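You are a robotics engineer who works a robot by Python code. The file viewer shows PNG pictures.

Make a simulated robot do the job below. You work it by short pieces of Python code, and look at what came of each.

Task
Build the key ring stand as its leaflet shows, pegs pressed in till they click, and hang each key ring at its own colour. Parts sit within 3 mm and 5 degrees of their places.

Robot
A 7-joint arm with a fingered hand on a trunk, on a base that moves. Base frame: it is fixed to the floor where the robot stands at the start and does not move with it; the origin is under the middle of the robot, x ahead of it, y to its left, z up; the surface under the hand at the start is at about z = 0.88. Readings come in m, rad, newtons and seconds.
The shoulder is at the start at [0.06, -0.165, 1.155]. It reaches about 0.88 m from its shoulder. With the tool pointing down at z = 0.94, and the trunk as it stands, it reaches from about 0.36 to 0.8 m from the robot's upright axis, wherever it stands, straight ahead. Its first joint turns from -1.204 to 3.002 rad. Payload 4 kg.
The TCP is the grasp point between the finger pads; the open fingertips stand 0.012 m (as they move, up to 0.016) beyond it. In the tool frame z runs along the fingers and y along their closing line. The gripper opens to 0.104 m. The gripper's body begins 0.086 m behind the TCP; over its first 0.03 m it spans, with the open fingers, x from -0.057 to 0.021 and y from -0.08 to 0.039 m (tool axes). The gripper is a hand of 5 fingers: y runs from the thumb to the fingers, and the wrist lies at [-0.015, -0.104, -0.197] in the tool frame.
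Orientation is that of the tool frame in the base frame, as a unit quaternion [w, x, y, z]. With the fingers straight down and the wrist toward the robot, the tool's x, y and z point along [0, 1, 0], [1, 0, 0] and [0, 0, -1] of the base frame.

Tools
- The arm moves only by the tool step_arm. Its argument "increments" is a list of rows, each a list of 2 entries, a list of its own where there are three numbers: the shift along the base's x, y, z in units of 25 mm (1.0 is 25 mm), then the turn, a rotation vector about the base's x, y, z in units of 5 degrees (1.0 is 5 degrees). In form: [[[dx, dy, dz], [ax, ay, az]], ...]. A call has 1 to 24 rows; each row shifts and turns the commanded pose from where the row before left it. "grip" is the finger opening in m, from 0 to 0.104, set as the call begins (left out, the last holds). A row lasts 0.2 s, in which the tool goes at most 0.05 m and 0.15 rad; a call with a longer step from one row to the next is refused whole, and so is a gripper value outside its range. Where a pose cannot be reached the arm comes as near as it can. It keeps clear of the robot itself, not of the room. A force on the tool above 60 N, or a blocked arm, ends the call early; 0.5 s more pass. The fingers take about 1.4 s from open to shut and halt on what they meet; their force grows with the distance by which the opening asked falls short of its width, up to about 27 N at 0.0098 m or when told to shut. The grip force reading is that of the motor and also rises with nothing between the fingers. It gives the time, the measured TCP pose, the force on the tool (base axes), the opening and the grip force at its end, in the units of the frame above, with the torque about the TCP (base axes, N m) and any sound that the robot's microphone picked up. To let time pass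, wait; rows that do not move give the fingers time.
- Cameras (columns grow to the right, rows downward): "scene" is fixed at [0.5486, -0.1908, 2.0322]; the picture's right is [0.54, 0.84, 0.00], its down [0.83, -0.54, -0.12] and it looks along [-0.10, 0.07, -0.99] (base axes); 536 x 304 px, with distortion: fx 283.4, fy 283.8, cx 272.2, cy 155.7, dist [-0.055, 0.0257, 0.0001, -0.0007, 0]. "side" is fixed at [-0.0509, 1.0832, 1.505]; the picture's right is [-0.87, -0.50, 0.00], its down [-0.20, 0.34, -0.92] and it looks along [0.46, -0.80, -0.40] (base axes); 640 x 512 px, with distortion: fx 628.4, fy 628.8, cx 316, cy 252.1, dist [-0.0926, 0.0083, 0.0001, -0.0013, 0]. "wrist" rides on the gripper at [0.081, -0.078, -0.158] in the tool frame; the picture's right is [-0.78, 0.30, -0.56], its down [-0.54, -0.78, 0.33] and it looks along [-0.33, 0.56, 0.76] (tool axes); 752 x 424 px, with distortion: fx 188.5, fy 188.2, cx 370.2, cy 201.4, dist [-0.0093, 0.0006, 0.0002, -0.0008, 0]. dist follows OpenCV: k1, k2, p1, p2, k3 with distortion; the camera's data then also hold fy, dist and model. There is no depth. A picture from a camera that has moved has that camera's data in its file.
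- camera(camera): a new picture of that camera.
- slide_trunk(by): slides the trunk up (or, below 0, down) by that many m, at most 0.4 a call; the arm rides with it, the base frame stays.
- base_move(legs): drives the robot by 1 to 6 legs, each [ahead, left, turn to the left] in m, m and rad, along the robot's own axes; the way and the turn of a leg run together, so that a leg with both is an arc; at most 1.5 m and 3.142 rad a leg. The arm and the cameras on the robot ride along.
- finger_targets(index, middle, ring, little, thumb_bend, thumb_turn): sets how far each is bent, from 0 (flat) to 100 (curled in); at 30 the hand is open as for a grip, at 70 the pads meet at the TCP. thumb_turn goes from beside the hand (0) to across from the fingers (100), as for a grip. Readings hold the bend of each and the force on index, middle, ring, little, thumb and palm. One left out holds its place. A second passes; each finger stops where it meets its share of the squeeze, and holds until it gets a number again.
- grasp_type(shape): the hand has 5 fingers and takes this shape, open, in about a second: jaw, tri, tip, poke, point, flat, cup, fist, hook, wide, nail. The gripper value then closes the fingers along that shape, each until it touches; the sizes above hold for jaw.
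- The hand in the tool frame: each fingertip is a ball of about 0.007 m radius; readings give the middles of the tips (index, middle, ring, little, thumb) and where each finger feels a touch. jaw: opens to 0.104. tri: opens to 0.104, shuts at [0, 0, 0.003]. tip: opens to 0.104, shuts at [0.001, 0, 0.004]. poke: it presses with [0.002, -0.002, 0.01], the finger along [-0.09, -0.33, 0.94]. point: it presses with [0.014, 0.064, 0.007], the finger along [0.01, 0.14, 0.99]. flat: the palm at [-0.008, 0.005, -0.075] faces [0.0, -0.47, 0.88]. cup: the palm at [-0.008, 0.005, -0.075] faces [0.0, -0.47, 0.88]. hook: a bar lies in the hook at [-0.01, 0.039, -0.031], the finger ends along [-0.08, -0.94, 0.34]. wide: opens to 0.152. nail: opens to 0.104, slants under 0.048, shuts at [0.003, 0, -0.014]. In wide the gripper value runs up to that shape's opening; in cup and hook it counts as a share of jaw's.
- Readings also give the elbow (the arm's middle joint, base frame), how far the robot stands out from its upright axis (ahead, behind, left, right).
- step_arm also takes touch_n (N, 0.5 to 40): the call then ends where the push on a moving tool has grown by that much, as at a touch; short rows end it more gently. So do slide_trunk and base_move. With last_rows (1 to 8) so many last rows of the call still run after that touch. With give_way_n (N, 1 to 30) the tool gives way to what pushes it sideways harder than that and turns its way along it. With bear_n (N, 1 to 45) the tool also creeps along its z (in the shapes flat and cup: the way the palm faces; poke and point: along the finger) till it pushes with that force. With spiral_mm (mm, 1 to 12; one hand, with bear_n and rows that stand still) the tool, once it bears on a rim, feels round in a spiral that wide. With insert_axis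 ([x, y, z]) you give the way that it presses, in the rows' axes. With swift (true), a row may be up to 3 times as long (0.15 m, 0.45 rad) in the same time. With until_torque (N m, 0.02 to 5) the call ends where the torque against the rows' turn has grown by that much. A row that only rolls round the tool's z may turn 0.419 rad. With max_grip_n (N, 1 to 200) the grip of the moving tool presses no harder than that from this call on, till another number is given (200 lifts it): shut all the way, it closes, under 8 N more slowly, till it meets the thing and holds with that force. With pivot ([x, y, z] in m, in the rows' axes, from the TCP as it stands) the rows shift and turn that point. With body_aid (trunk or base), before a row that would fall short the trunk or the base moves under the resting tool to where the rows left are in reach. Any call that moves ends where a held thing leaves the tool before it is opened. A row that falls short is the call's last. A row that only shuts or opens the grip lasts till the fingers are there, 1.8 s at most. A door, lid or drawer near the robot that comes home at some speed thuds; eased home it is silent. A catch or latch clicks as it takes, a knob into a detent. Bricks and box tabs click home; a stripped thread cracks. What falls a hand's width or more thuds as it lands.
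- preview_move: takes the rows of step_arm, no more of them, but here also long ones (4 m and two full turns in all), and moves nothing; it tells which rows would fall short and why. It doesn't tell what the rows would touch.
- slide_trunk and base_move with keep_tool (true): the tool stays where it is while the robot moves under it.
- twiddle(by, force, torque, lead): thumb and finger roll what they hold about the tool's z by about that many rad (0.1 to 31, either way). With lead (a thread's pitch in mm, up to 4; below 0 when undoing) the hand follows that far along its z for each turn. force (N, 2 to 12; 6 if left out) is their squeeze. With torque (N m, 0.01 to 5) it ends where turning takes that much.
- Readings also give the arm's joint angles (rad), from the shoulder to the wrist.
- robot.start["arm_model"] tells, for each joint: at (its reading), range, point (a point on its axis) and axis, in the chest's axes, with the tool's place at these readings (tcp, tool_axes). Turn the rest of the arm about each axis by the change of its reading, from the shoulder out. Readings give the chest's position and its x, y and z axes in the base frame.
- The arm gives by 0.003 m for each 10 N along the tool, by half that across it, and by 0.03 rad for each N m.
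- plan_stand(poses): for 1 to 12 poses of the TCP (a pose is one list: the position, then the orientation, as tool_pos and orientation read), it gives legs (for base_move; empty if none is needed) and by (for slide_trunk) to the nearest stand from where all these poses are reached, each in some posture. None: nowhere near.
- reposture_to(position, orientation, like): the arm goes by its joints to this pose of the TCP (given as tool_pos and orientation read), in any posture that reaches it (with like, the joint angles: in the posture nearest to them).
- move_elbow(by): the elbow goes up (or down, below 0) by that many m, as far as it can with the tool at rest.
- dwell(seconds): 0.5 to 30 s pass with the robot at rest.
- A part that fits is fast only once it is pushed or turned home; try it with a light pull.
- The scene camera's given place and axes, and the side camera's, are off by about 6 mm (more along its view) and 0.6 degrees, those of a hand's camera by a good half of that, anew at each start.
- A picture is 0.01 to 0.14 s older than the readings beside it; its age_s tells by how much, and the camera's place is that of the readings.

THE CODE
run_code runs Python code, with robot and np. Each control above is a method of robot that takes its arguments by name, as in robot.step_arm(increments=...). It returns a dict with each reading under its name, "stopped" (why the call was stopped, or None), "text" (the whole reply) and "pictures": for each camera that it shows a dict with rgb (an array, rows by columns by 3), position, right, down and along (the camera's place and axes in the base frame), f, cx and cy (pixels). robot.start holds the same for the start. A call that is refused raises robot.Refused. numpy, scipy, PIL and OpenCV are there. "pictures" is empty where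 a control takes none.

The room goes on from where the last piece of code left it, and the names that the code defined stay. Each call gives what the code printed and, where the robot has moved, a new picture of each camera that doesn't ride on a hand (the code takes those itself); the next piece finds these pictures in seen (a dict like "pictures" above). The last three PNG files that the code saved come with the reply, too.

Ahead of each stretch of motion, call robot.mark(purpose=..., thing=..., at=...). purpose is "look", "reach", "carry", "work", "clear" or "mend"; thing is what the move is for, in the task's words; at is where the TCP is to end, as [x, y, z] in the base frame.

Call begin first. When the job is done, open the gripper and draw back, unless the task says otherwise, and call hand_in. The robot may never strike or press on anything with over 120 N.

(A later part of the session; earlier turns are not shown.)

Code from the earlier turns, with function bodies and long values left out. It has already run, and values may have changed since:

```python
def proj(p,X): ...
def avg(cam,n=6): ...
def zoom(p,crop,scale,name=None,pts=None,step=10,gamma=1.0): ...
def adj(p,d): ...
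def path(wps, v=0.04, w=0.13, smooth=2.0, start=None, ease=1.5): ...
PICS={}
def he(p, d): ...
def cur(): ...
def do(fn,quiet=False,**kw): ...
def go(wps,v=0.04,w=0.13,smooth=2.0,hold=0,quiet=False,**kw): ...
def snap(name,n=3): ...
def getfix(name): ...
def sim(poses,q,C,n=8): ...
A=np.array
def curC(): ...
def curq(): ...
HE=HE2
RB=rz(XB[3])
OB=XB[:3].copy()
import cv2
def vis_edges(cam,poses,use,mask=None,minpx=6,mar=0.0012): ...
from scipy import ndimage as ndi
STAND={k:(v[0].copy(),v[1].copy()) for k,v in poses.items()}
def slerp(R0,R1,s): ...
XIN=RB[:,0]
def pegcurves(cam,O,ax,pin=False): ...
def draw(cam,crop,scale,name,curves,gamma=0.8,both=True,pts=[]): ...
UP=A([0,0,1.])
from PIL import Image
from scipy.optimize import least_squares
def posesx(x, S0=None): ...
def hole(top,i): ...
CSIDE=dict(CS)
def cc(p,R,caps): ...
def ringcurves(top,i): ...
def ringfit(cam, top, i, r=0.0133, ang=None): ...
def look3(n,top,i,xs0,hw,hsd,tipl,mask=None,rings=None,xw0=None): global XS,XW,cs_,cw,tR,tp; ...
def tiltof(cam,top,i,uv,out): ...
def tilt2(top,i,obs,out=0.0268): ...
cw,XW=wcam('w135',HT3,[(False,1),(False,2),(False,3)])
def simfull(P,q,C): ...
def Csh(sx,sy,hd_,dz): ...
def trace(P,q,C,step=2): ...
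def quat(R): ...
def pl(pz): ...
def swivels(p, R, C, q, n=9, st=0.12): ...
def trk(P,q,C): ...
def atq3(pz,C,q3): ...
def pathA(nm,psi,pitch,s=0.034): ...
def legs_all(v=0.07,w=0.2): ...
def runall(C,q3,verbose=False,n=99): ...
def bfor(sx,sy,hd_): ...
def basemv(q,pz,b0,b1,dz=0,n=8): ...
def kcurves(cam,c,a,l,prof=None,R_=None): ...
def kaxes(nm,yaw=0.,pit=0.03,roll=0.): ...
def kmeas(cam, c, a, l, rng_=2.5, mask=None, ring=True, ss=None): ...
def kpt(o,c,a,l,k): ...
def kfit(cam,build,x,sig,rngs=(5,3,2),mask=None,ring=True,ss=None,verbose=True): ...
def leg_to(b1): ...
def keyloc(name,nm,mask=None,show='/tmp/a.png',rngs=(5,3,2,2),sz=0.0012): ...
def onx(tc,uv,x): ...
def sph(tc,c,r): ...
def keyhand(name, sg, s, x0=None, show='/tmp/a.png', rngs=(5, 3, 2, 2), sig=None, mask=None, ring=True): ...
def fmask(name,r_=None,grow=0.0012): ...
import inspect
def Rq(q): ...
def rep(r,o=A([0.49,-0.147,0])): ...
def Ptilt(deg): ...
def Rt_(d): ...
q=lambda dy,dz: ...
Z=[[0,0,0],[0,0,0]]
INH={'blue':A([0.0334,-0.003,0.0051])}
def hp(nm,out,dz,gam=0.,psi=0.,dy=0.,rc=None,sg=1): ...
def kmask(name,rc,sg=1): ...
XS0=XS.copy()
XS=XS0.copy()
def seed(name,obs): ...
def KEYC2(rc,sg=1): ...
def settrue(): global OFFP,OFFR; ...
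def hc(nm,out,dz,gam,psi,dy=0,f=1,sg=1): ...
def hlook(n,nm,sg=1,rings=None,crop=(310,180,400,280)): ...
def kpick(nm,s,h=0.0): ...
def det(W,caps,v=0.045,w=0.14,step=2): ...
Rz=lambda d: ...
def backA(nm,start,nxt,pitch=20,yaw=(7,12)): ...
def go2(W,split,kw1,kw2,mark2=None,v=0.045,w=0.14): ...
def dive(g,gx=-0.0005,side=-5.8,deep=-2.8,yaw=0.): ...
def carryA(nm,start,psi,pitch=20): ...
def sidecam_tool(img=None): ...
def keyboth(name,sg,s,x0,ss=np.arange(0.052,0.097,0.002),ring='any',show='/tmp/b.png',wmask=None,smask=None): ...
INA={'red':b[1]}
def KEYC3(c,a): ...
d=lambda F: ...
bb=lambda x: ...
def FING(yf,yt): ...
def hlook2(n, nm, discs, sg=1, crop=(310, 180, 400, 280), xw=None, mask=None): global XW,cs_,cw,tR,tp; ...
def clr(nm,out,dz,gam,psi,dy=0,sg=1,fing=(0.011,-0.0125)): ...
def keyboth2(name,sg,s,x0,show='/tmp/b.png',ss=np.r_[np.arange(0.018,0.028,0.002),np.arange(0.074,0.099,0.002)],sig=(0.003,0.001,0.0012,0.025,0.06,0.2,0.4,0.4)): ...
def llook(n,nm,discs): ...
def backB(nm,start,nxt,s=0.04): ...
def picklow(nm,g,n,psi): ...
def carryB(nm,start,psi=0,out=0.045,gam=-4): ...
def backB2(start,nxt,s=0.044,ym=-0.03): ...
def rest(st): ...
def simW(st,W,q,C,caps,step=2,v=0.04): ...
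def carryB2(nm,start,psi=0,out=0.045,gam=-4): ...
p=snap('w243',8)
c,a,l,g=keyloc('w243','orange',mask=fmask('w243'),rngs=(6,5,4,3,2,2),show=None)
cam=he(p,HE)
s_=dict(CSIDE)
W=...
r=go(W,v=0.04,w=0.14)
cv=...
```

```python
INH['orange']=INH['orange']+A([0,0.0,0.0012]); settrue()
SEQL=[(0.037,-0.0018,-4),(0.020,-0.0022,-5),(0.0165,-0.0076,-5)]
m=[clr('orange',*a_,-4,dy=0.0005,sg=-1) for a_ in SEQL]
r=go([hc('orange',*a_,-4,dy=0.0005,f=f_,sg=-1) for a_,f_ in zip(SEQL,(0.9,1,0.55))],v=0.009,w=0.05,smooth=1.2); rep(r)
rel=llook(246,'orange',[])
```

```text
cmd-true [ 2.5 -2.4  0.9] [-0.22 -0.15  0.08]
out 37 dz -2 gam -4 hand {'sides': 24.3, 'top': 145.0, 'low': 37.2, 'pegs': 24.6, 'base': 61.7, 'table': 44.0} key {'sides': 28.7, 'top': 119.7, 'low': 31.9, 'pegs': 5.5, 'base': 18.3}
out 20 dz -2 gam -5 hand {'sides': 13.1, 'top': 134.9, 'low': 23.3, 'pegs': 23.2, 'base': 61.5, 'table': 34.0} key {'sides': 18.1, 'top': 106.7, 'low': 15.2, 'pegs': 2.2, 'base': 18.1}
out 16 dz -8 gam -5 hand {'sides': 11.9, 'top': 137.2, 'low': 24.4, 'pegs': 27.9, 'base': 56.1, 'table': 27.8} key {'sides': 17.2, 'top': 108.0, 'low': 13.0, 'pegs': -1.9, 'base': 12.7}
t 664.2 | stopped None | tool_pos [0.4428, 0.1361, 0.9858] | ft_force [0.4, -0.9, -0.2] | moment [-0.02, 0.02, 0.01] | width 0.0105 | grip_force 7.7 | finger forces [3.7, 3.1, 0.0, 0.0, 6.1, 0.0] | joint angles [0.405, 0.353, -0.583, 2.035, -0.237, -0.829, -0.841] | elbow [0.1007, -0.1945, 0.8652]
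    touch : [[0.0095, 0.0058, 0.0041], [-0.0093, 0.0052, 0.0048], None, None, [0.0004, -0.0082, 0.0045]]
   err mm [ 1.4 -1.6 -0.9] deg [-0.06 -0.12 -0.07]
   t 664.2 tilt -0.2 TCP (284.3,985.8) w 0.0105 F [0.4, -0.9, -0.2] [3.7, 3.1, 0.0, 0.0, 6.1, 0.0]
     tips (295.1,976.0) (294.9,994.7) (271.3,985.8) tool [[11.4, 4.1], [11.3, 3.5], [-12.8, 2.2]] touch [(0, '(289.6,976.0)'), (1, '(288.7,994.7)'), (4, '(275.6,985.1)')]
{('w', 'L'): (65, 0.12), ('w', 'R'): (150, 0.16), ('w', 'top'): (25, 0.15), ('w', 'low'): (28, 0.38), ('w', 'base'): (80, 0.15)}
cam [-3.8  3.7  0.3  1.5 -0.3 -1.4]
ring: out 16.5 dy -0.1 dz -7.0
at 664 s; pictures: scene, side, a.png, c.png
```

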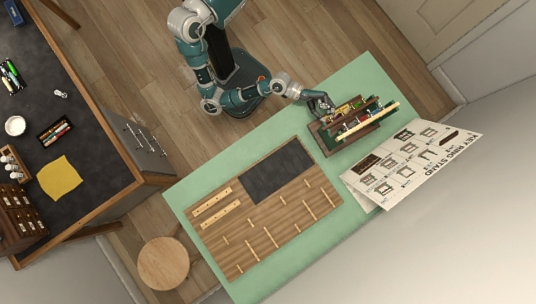

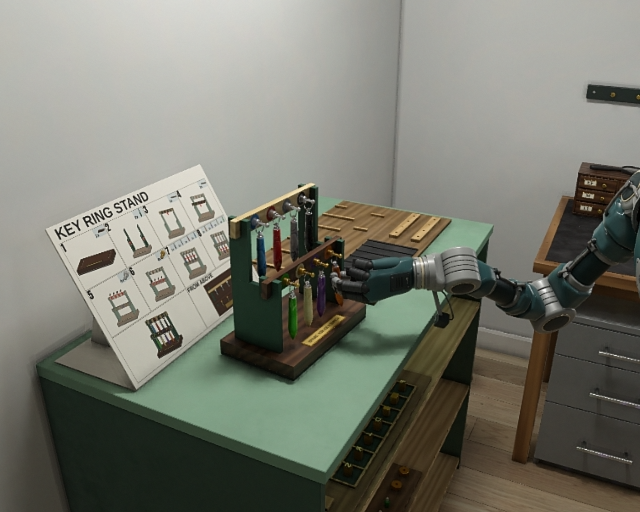

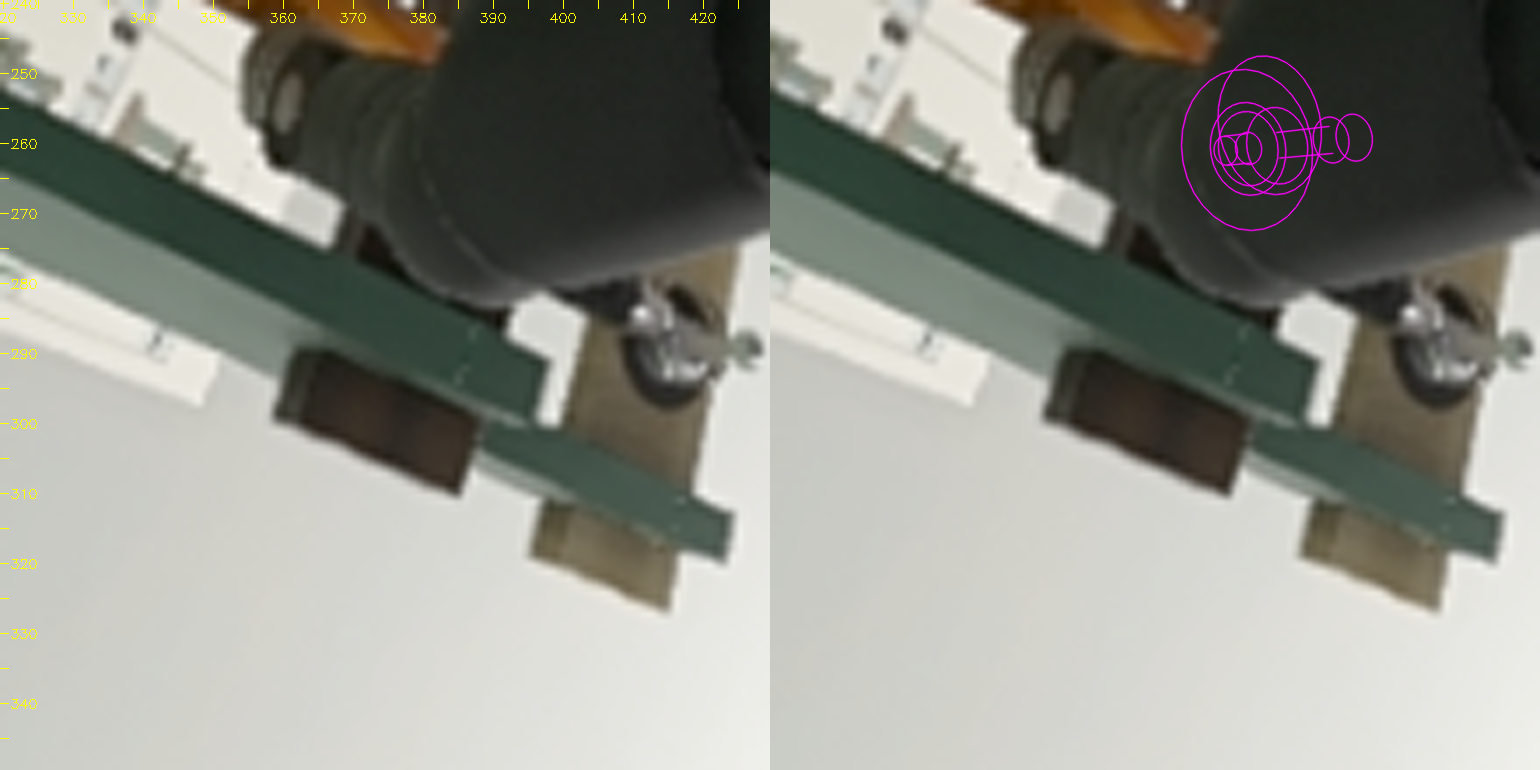

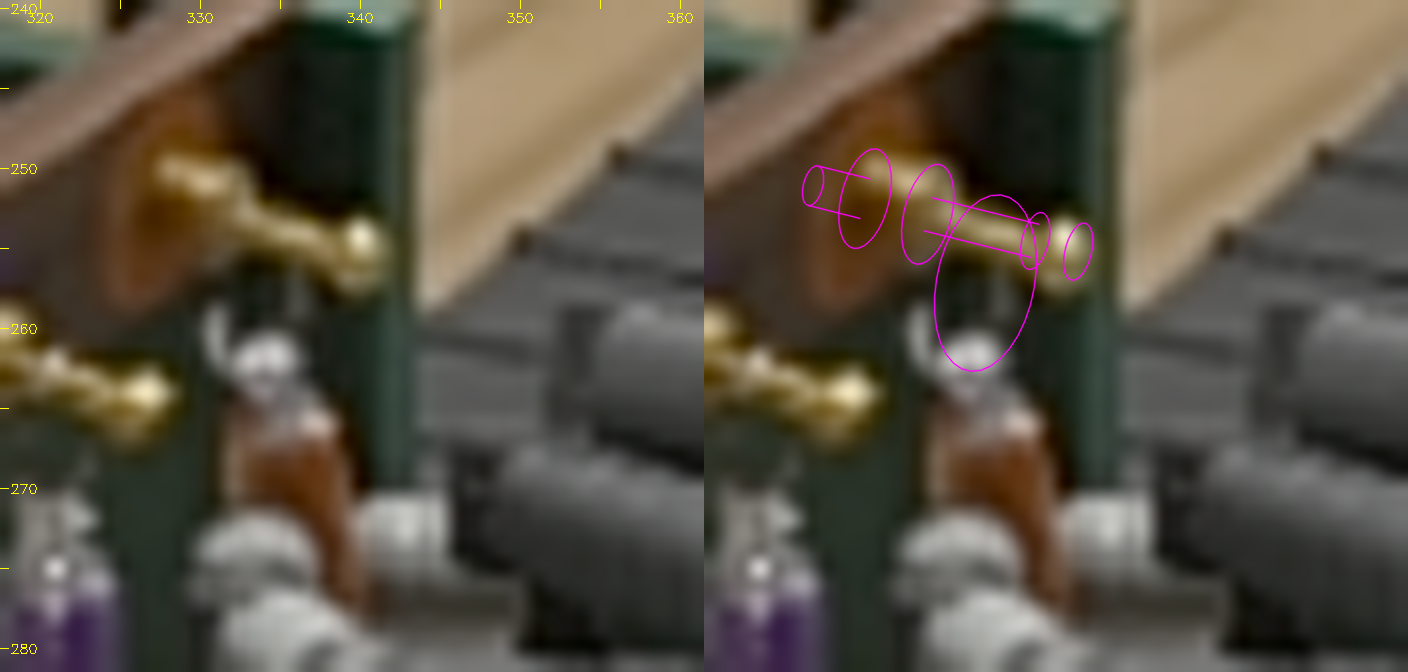

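```python
robot.mark(purpose='clear',thing='orange key ring',at=[float(x) for x in cur()[0]-XIN*0.11+UP*0.05])
r=do('step_arm',increments=[Z,Z],grip=0.018); rep(r)
s_=dict(CSIDE); s_['rgb']=avg('side',6)['rgb']; u=np.round(proj(s_,hole(False,3))).astype(int); zoom(s_,(u[0]-20,u[1]-25,u[0]+55,u[1]+75),9,'/tmp/c.png',gamma=0.7,step=5)
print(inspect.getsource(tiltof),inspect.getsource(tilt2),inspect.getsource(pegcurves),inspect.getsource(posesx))
```

```text
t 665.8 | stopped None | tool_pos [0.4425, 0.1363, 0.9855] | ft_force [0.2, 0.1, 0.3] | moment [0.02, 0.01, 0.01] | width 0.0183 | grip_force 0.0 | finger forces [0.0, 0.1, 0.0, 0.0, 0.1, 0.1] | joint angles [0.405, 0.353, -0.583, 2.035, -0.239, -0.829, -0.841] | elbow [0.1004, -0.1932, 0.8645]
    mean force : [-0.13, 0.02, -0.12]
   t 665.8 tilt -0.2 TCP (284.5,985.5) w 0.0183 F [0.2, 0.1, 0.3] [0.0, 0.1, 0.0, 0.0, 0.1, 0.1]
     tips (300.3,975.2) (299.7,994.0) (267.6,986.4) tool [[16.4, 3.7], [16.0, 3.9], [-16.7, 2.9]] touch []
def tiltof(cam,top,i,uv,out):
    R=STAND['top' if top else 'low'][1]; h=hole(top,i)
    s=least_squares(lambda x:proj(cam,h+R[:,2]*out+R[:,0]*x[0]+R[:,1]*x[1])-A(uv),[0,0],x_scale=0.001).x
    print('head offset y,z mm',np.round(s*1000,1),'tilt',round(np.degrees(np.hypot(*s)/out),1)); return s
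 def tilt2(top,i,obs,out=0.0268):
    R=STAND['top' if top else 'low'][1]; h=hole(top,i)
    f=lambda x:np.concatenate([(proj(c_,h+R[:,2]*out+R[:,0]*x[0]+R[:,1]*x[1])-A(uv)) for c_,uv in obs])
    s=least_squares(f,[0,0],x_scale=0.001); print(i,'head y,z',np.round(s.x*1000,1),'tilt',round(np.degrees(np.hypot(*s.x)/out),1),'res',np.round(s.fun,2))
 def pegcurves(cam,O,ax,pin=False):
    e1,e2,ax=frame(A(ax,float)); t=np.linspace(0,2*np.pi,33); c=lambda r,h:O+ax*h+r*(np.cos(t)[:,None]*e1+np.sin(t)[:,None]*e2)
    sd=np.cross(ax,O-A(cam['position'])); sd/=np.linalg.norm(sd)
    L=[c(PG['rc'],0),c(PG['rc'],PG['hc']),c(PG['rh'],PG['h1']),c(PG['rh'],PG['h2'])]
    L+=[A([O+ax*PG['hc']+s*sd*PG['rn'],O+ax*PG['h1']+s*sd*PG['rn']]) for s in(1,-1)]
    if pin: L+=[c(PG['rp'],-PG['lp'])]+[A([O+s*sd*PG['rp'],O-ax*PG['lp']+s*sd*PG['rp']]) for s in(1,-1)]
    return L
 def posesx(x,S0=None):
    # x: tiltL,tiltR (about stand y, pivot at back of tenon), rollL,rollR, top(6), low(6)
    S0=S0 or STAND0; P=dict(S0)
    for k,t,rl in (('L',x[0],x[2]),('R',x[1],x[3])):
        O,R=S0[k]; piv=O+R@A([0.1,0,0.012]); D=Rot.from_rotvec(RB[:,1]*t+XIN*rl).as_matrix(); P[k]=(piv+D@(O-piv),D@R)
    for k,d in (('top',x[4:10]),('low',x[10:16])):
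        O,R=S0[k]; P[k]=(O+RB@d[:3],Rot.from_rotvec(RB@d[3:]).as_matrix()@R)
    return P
at 668 s; pictures: scene, side, c.png
```

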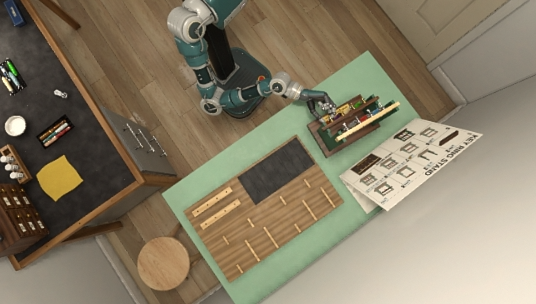

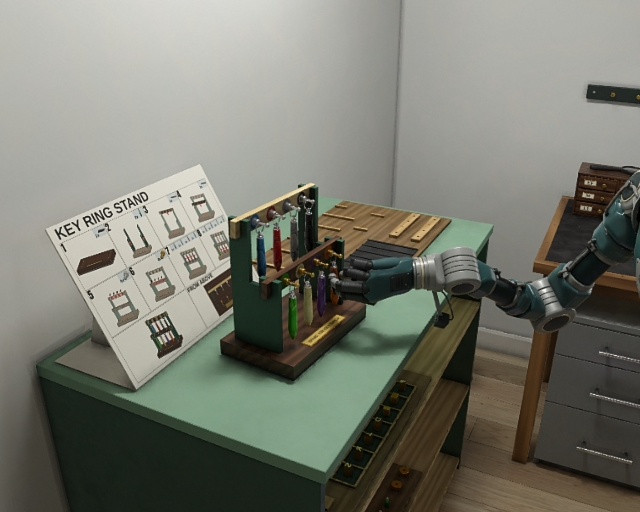

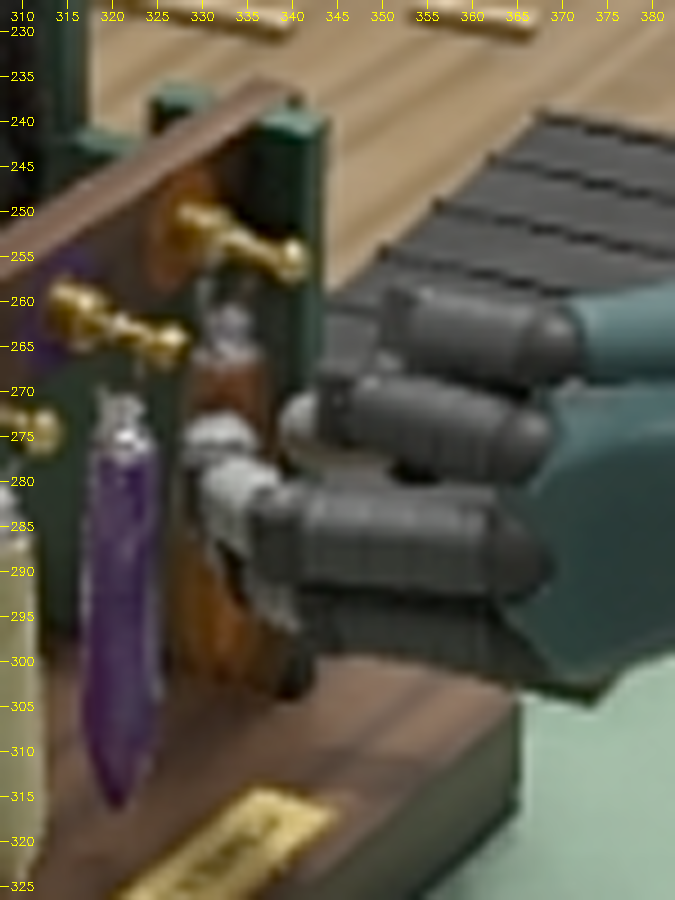

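```python
p0,R0=cur()
W=[(p0-XIN*0.04+UP*0.005,R0,0.6),(A([0.365,0.15,1.03]),R0),(A([0.345,0.17,1.09]),R0)]
P=path(W,v=0.04,w=0.14); oo=sim([cur()]+P,curq(),curC(),n=2); print(len(P),oo[1],oo[2],np.round(oo[4],3),np.round(oo[0][-1],2)); print([min(cc(*q_,FING(0.016,-0.017) if k<3 else FING(0.04,-0.04)).values()) for k,q_ in enumerate(P)])
if oo[1]<0.001 and oo[2]>0.08 and oo[4][2]>0.04:
    robot.mark(purpose='clear',thing='orange key ring',at=[float(x) for x in W[-1][0]])
    r=go2(W,3,{},dict(grip=0.07),v=0.04); rep(r)
    p=snap('w247',12); SF=dict(CSIDE); SF['rgb']=avg('side',16)['rgb']
    zoom(SF,(215,170,365,360),6,'/tmp/b.png',gamma=0.7)
    zoom(p,(230,150,420,360),5,'/tmp/a.png',gamma=0.7)
```

```text
7 5.113439579223677e-05 0.20959461716212235 [0.023 0.112 0.092] [ 0.54  0.15 -0.68  2.3  -0.28 -1.31 -0.97]
[7.2, 21.2, 33.1, 44.1, 63.5, 79.6, 86.5]
t 669.7 | stopped None | tool_pos [0.3966, 0.1403, 0.9996] | ft_force [0.0, -0.5, 0.2] | moment [0.01, 0.02, 0.03] | width 0.0183 | grip_force 0.1 | finger forces [0.1, 0.0, 0.0, 0.1, 0.0, 0.0] | joint angles [0.356, 0.323, -0.618, 2.171, -0.295, -0.944, -0.857] | elbow [0.0825, -0.1857, 0.8548]
t 671.1 | stopped None | tool_pos [0.3474, 0.1705, 1.0879] | ft_force [-0.9, -0.3, 0.3] | moment [0.0, -0.02, -0.04] | width 0.0688 | grip_force 0.0 | finger forces [0.0, 0.1, 0.0, 0.0, 0.0, 0.1] | joint angles [0.593, 0.209, -0.742, 2.3, -0.278, -1.332, -0.887] | elbow [0.1378, -0.1299, 0.8867]
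   t 671.1 tilt -0.2 TCP (321.4,1087.9) w 0.0688 F [-0.9, -0.3, 0.3] [0.0, 0.1, 0.0, 0.0, 0.0, 0.1]
     tips (361.8,1078.5) (362.0,1096.8) (278.8,1087.2) tool [[41.4, 4.4], [41.6, 3.3], [-42.6, 2.4]] touch []
at 671 s; pictures: scene, side, b.png, a.png
```

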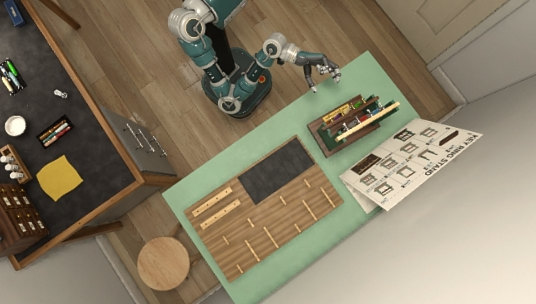

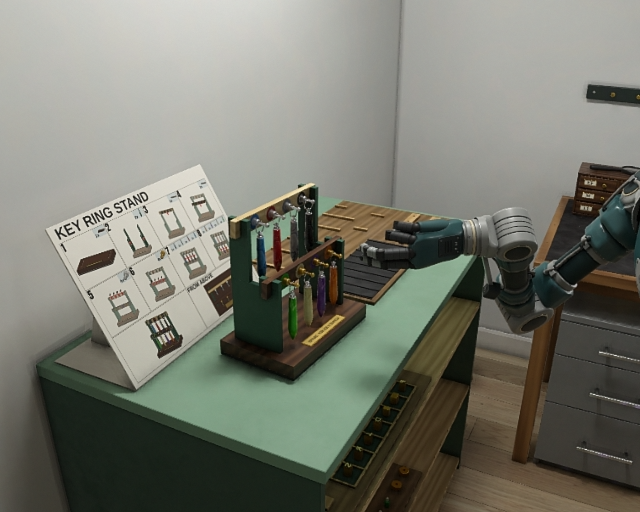

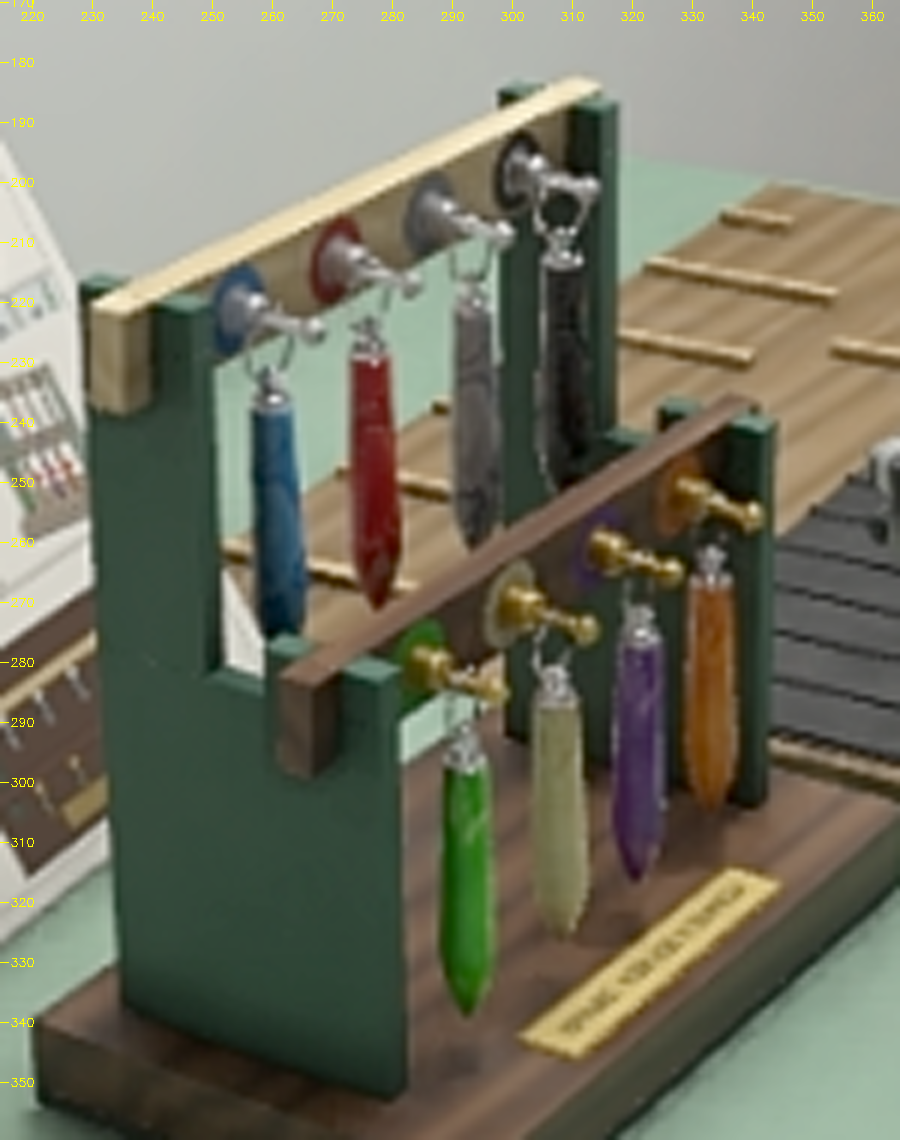

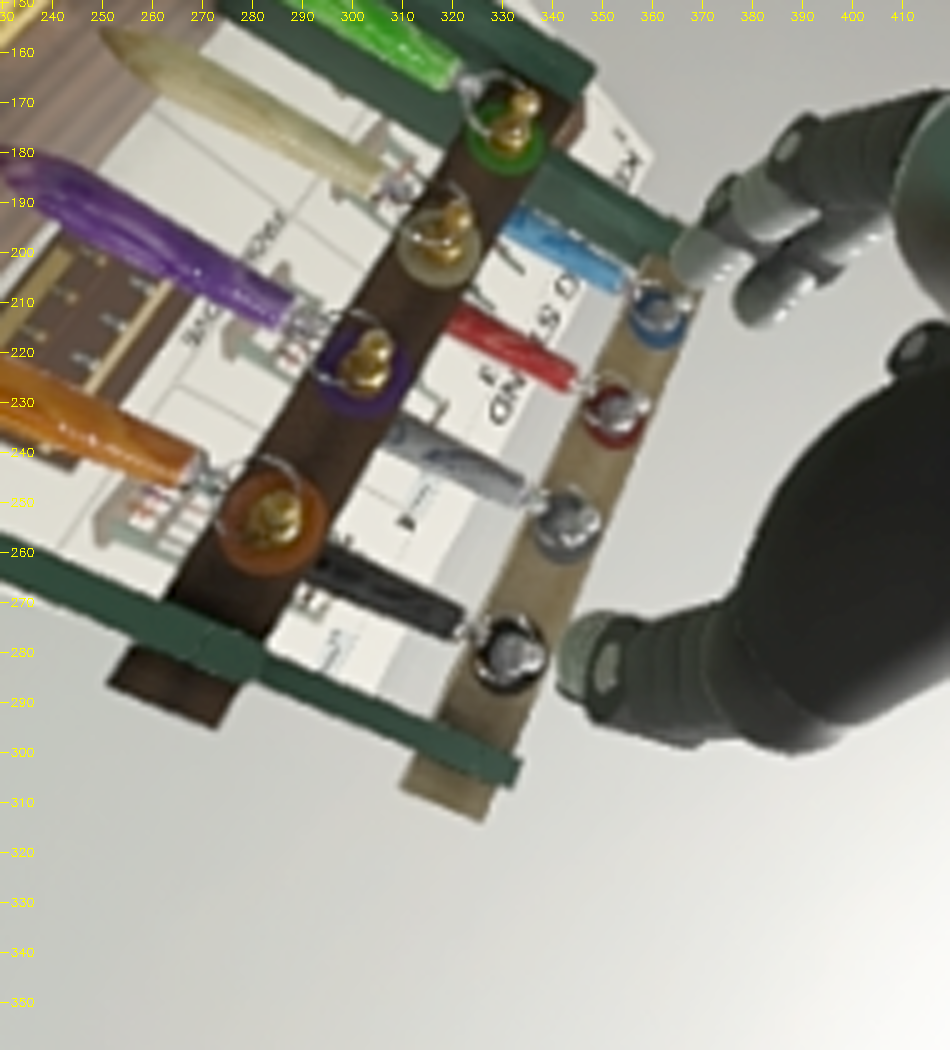

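```python
STAND.update(posesx(XS0))
def shiftof(I0,I1,uv,rad,mk=None):
    g=np.arange(-rad,rad+.01,0.5); U,V=np.meshgrid(g,g); m=(U**2+V**2<=rad**2) if mk is None else (U**2+V**2<=rad**2)&mk(U,V); U,V=U[m],V[m]
    S=lambda I,d:np.stack([ndi.map_coordinates(ndi.gaussian_filter(I[...,k].astype(float),0.6),[uv[1]+V+d[1],uv[0]+U+d[0]],order=3) for k in range(3)]).ravel()
    a=S(I0,(0,0)); s=least_squares(lambda x:(S(I1,x[:2])*x[2]-a)/8,[0,0,1.],loss='soft_l1',diff_step=None); return s.x[:2]
crop=lambda I:I[160:380,200:380]
for top,ref in((True,'s208'),(False,'s233')):
    for j in range(4):
        uh=proj(SF,hole(top,j)-XIN*0.0268)-[200,160]; ud=proj(SF,hole(top,j))-[200,160]
        refn=ref if not(top and j==1) else 's210'
        dh=shiftof(crop(PICS[refn]['rgb']),crop(SF['rgb']),uh,3.2,lambda U,V:U>-0.6); dd=shiftof(crop(PICS[refn]['rgb']),crop(SF['rgb']),ud,7,lambda U,V:(U<1)&(V<4))
        print(top,j,'head px',np.round(dh,2),'disc px',np.round(dd,2),'net mm',np.round((dh-dd)*1.6,1))
rel=look3(247,False,1,XS0.copy(),[],[],A([0,0,0.]),mask=fmask('w247'),rings=[],xw0=A([-0.003,0.0035,0.0005,0.001,0.001,-0.003])) if PICS.setdefault('s247',getfix('s')) else None
cv=[]
for top in(True,False):
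    for j in range(4): cv+=ringcurves(top,j)[-1:]+[sph(cw,hole(top,j)-XIN*0.0268,0.0035)]
draw(cw,(265,155,375,295),7,'/tmp/a.png',cv,gamma=0.7)
cv=[sph(SF,hole(top,j)-XIN*0.0268,0.0035) for top in(True,False) for j in range(4)]
draw(SF,(245,188,350,295),8,'/tmp/c.png',cv,gamma=0.7)
```

```text
True 0 head px [0.06 0.21] disc px [0.11 0.01] net mm [-0.1  0.3]
True 1 head px [-0.04  0.24] disc px [-0.09  0.06] net mm [0.1 0.3]
True 2 head px [-0.19  0.41] disc px [-0.26  0.21] net mm [0.1 0.3]
True 3 head px [-0.12  0.15] disc px [-0.04  0.04] net mm [-0.1  0.2]
False 0 head px [-0.09  0.28] disc px [-0.02 -0.  ] net mm [-0.1  0.4]
False 1 head px [0.06 0.25] disc px [-0.08  0.12] net mm [0.2 0.2]
False 2 head px [0.01 0.  ] disc px [-0.14  0.1 ] net mm [ 0.3 -0.2]
False 3 head px [0.02 0.07] disc px [-0.01  0.14] net mm [ 0.1 -0.1]
pt res []
{('w', 'L'): (89, 0.14), ('w', 'R'): (124, 0.13), ('w', 'top'): (100, 0.27), ('w', 'low'): (92, 0.1), ('w', 'base'): (106, 0.1), ('s', 'L'): (131, 0.17), ('s', 'R'): (105, 0.15), ('s', 'top'): (86, 0.29), ('s', 'low'): (89, 0.19), ('s', 'base'): (70, 0.19)}
cam [-2.9  3.9  0.8 -1.7 -0.4 -1.2] tilts [-1.3 -0.5 -1.1  1.1] top [   1.3   -0.1   -0.7   -0.8 -126.5   -0.6] low [ -0.1  -0.8  -0.2  -2.9 -60.2  -3. ]
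tip rel [-122.8  -60.7   55.5]
at 671 s; pictures: a.png, c.png
```

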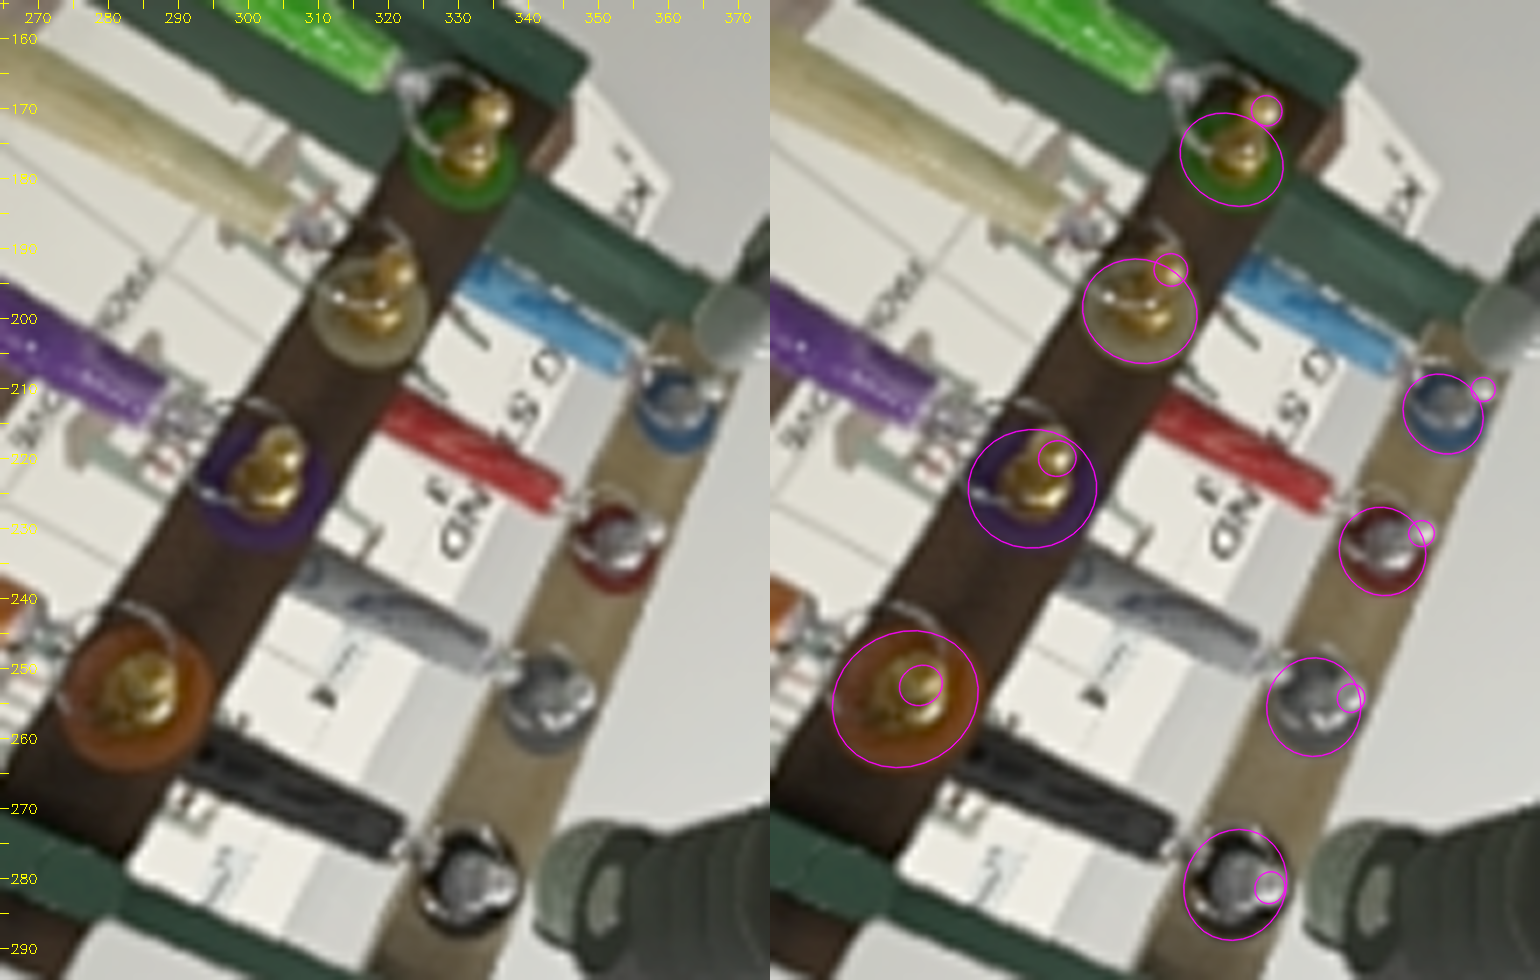

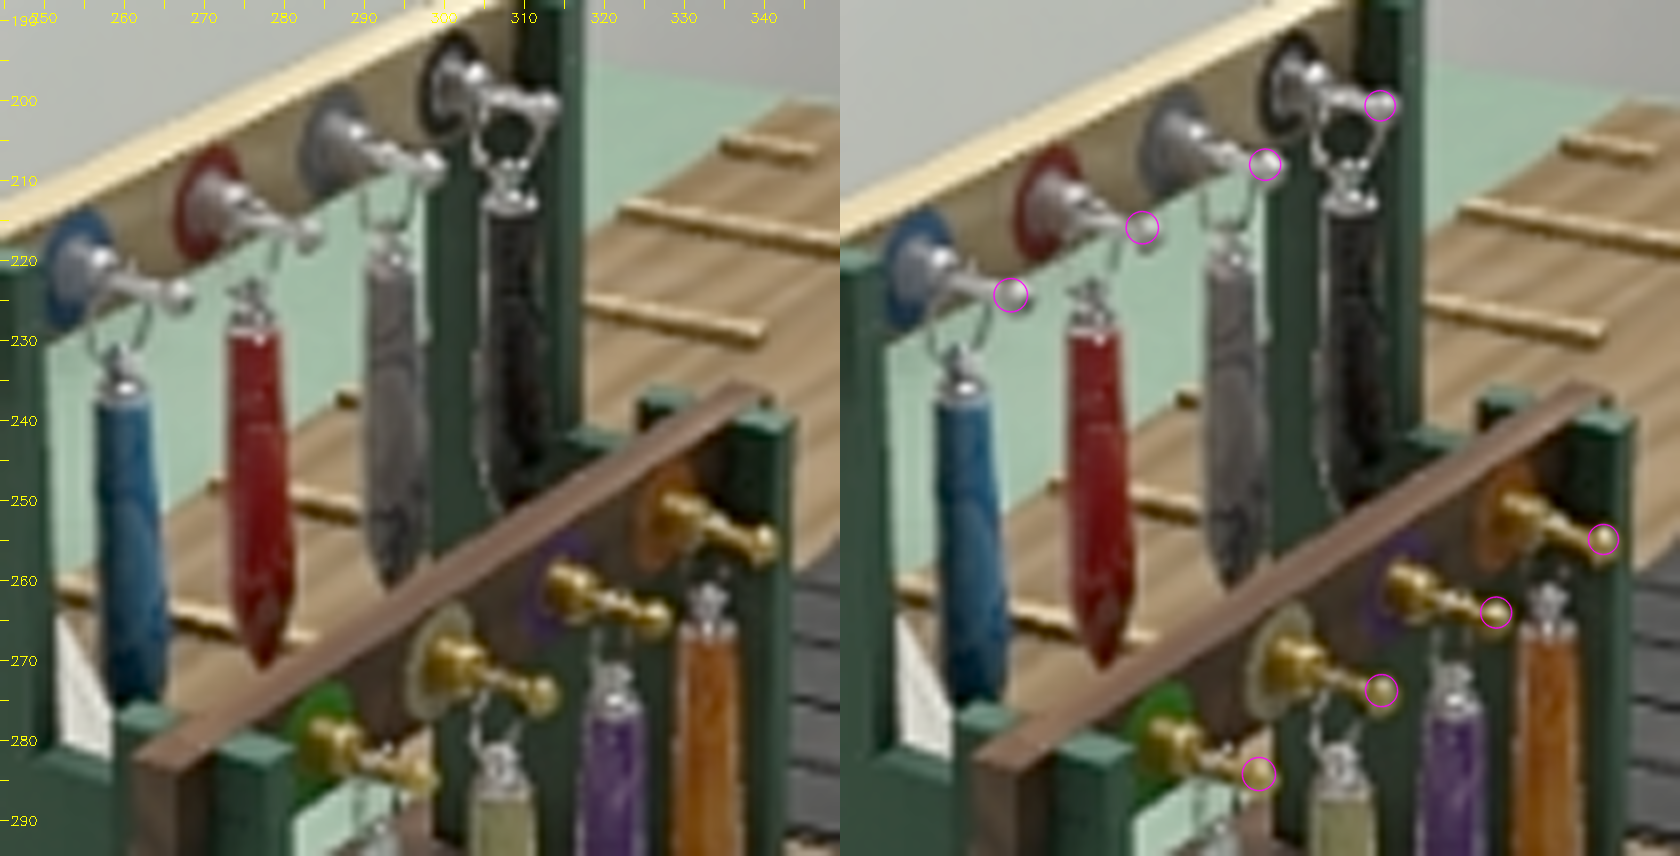

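```python
for nm_,X in(('before',XS0),('that fit',XS)):
    P=posesx(X)
    for k in('top','low'): print(nm_,k,'face normal',np.round(RB.T@P[k][1][:,2],3),'along',np.round(RB.T@P[k][1][:,0],3),'centre',np.round(RB.T@(P[k][0]-OB)*1000,1))
    for k in('L','R'): print(nm_,k,np.round(RB.T@P[k][1],3).tolist())
I0=PICS['s208']['rgb']; I1=SF['rgb']
for nm_,uv,rad in(('top rail left end, top',(234,221),5),('top rail left end, bottom',(234,237),5),('top rail right end',(311,185),5),('left post top',(244,221),5),('low rail left end top',(266,282),5),('low rail left end bottom',(266,297),5),('low rail right end',(337,238),5),('left panel foot',(281,350),5),('right panel foot',(341,302),5),('base corner',(222,340),5)):
    print(nm_,np.round(shiftof(crop(I0),crop(I1),A(uv)-[200,160],rad),2))
a0=zoom({'rgb':I0},(222,208,262,248),16,gamma=0.7,step=5); a1=zoom({'rgb':I1},(222,208,262,248),16,gamma=0.7,step=5); Image.fromarray(np.hstack([a0,a1])).save('/tmp/a.png')
```

```text
before top face normal [-0.998  0.001 -0.067] along [ 0.001  1.    -0.001] centre [ 36.1  -0.8 216.6]
before low face normal [-1.    -0.003 -0.017] along [-0.003  1.     0.   ] centre [-24.1  -0.4 120.8]
before L [[1.0, 0.0, -0.0], [-0.0, 1.0, -0.001], [0.0, 0.001, 1.0]]
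before R [[1.0, -0.0, -0.001], [-0.0, 1.0, -0.005], [0.001, 0.005, 1.0]]
that fit top face normal [-0.992  0.001 -0.126] along [ 0.001  1.    -0.001] centre [ 37.4  -0.2 216.2]
that fit low face normal [-0.998  0.003 -0.06 ] along [ 0.003  1.    -0.003] centre [-23.9  -0.2 120.8]
that fit L [[1.0, 0.0, -0.002], [0.0, 1.0, 0.004], [0.002, -0.004, 1.0]]
that fit R [[1.0, 0.0, -0.0], [-0.0, 1.0, -0.0], [0.0, 0.0, 1.0]]
top rail left end, top [-0.01 -0.02]
top rail left end, bottom [-0.06  0.  ]
top rail right end [-0.02 -0.  ]
left post top [-0.05  0.01]
low rail left end top [ 0.55 -0.2 ]
low rail left end bottom [-0.23 -0.33]
low rail right end [ 4.05 -1.91]
left panel foot [-0.02 -0.71]
right panel foot [ 2.83 -1.1 ]
base corner [-0. -0.]
at 671 s; pictures: a.png
```

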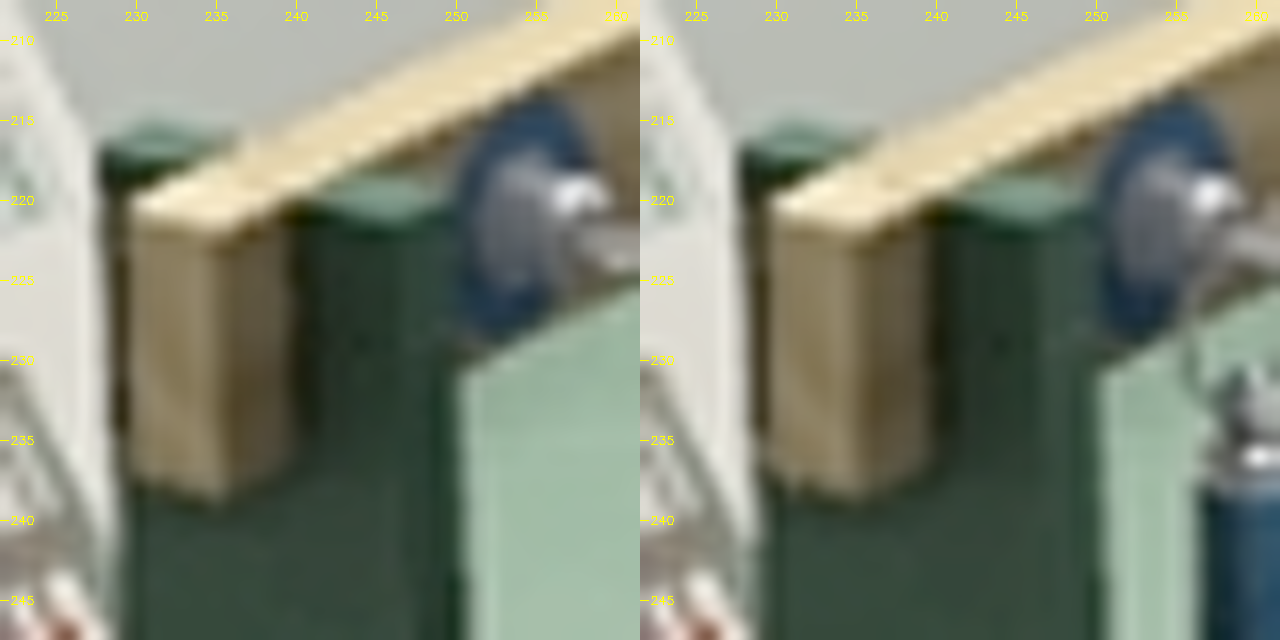

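```python
XS=XS0.copy(); STAND.update(posesx(XS0))
def locfit(name,top,j,seedpx):
    w0=he(PICS[name],HE); f=lambda d:np.r_[(proj(adj(w0,np.r_[d,0,0,0]),hole(top,j))-A(seedpx))/0.1,d/0.004]
    d=least_squares(f,np.zeros(3),x_scale=0.003).x; cam=adj(w0,np.r_[d,0,0,0])
    for it in range(2):
        xr,hr=ringfit(cam,top,j); u=proj(cam,hr); f=lambda d:np.r_[(proj(adj(w0,np.r_[d,0,0,0]),hole(top,j))-u)/0.1,d/0.004]
        d=least_squares(f,d,x_scale=0.003).x; cam=adj(w0,np.r_[d,0,0,0])
    print(name,top,j,'disc',np.round(u,1),'r',round(xr[2]*1000,1),'cam',np.round(d*1000,1),'level head',np.round(proj(cam,hole(top,j)-XIN*0.0268),1)); return cam
CASES=[('w215',True,0,(332.3,278.2)),('w221',True,1,(331,280)),('w227',True,2,(327.7,291.7)),('w229',True,3,(319.5,223))]
CAMS={}; tiles=[]
for name,top,j,sp in CASES:
    cam=locfit(name,top,j,sp); CAMS[(top,j)]=cam; u=np.round(proj(cam,hole(top,j)-XIN*0.016)).astype(int); cr=(u[0]-19,u[1]-15,u[0]+15,u[1]+15)
    im=zoom(cam,cr,20,gamma=0.8,step=5); 
    for cv in (sph(cam,hole(top,j)-XIN*0.0268,0.0035),ringcurves(top,j)[-1]):
        uv=(proj(cam,cv)-cr[:2]+.5)*20-.5; cv2.polylines(im,[np.round(uv).astype(np.int32)],True,(255,0,255),1)
    tiles.append(im)
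Image.fromarray(np.vstack([np.hstack(tiles[:2]),np.hstack(tiles[2:])])).save('/tmp/a.png')
I0=PICS['s233']['rgb']
for nm_,uv,rad in(('low rail left end top',(266,282),5),('low rail left end bottom',(266,297),5),('low rail right end',(337,238),5),('left panel foot',(281,350),5),('right panel foot',(341,302),3)):
    print(nm_,np.round(shiftof(crop(I0),crop(I1),A(uv)-[200,160],rad),2))
```

```text
w215 True 0 disc [331.3 277.4] r 12.8 cam [-0.1 -4.1  0.3] level head [337.2 280.3]
w221 True 1 disc [330.5 279.1] r 12.8 cam [-0.3 -3.  -0.8] level head [336.3 282.2]
w227 True 2 disc [327.4 291.5] r 12.9 cam [-1.2 -6.   0.1] level head [336.  289.7]
w229 True 3 disc [319.  222.9] r 12.7 cam [-2.1 -4.1 -0.1] level head [331.4 215.5]
low rail left end top [ 0.03 -0.  ]
low rail left end bottom [ 0.19 -0.15]
low rail right end [-0.02 -0.01]
left panel foot [-0.01 -0.21]
right panel foot [10.37  1.72]
at 671 s; pictures: a.png
```

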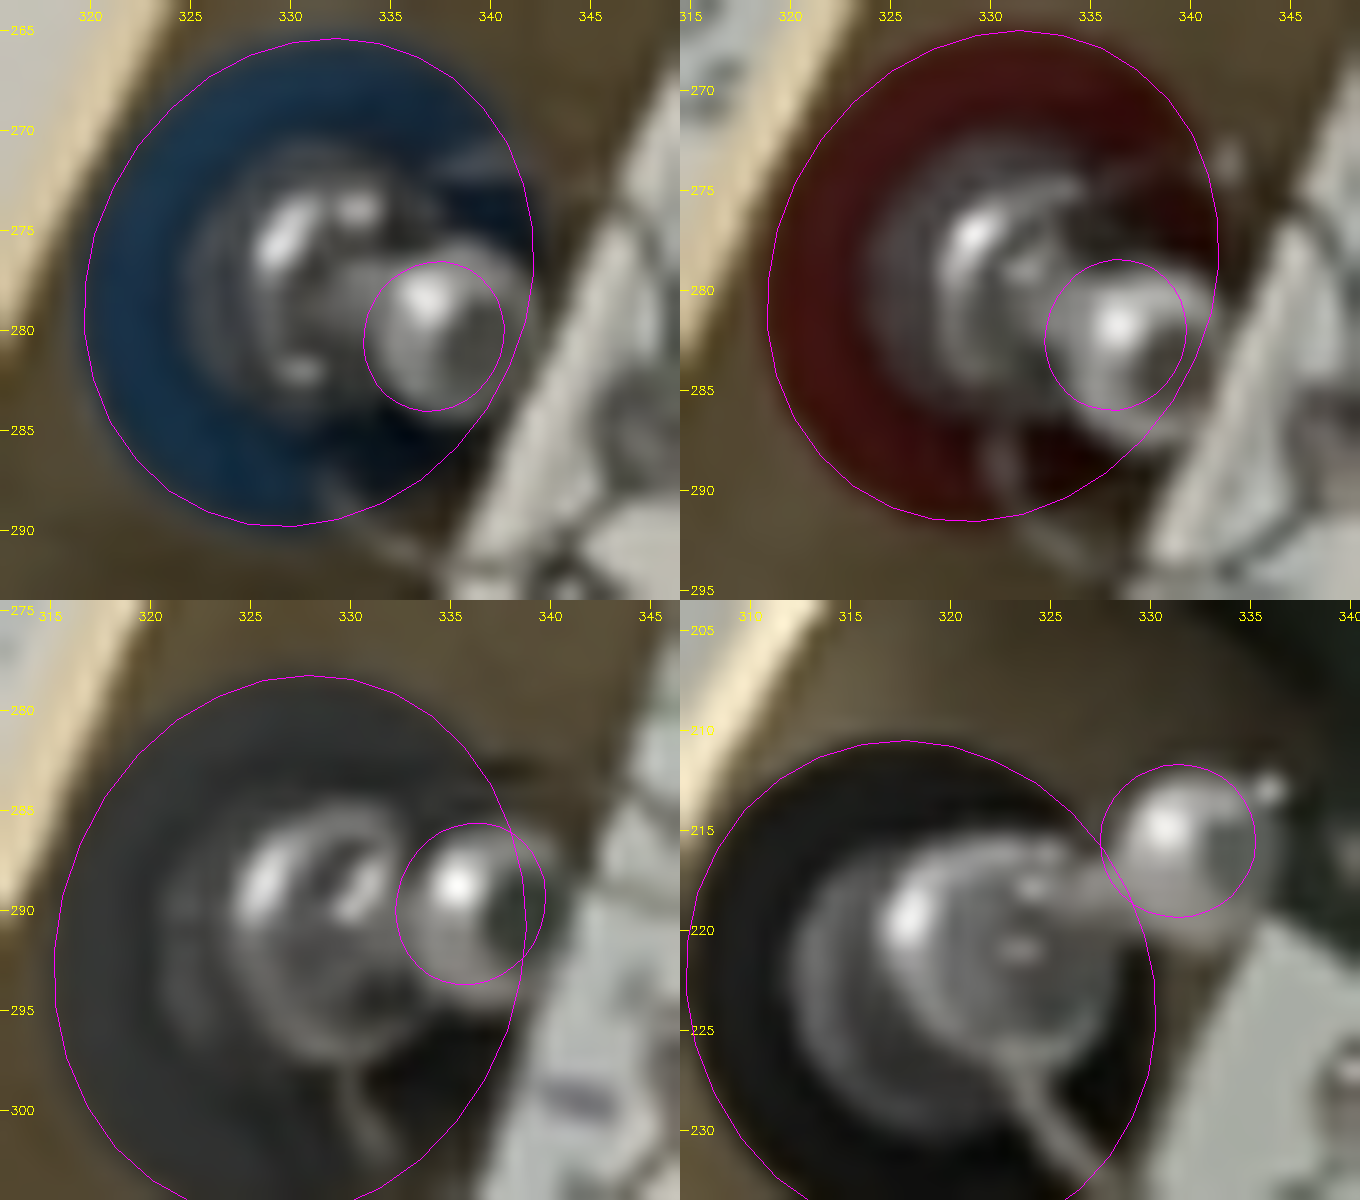

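Request:
hand_in()

```text
Handed in.
```

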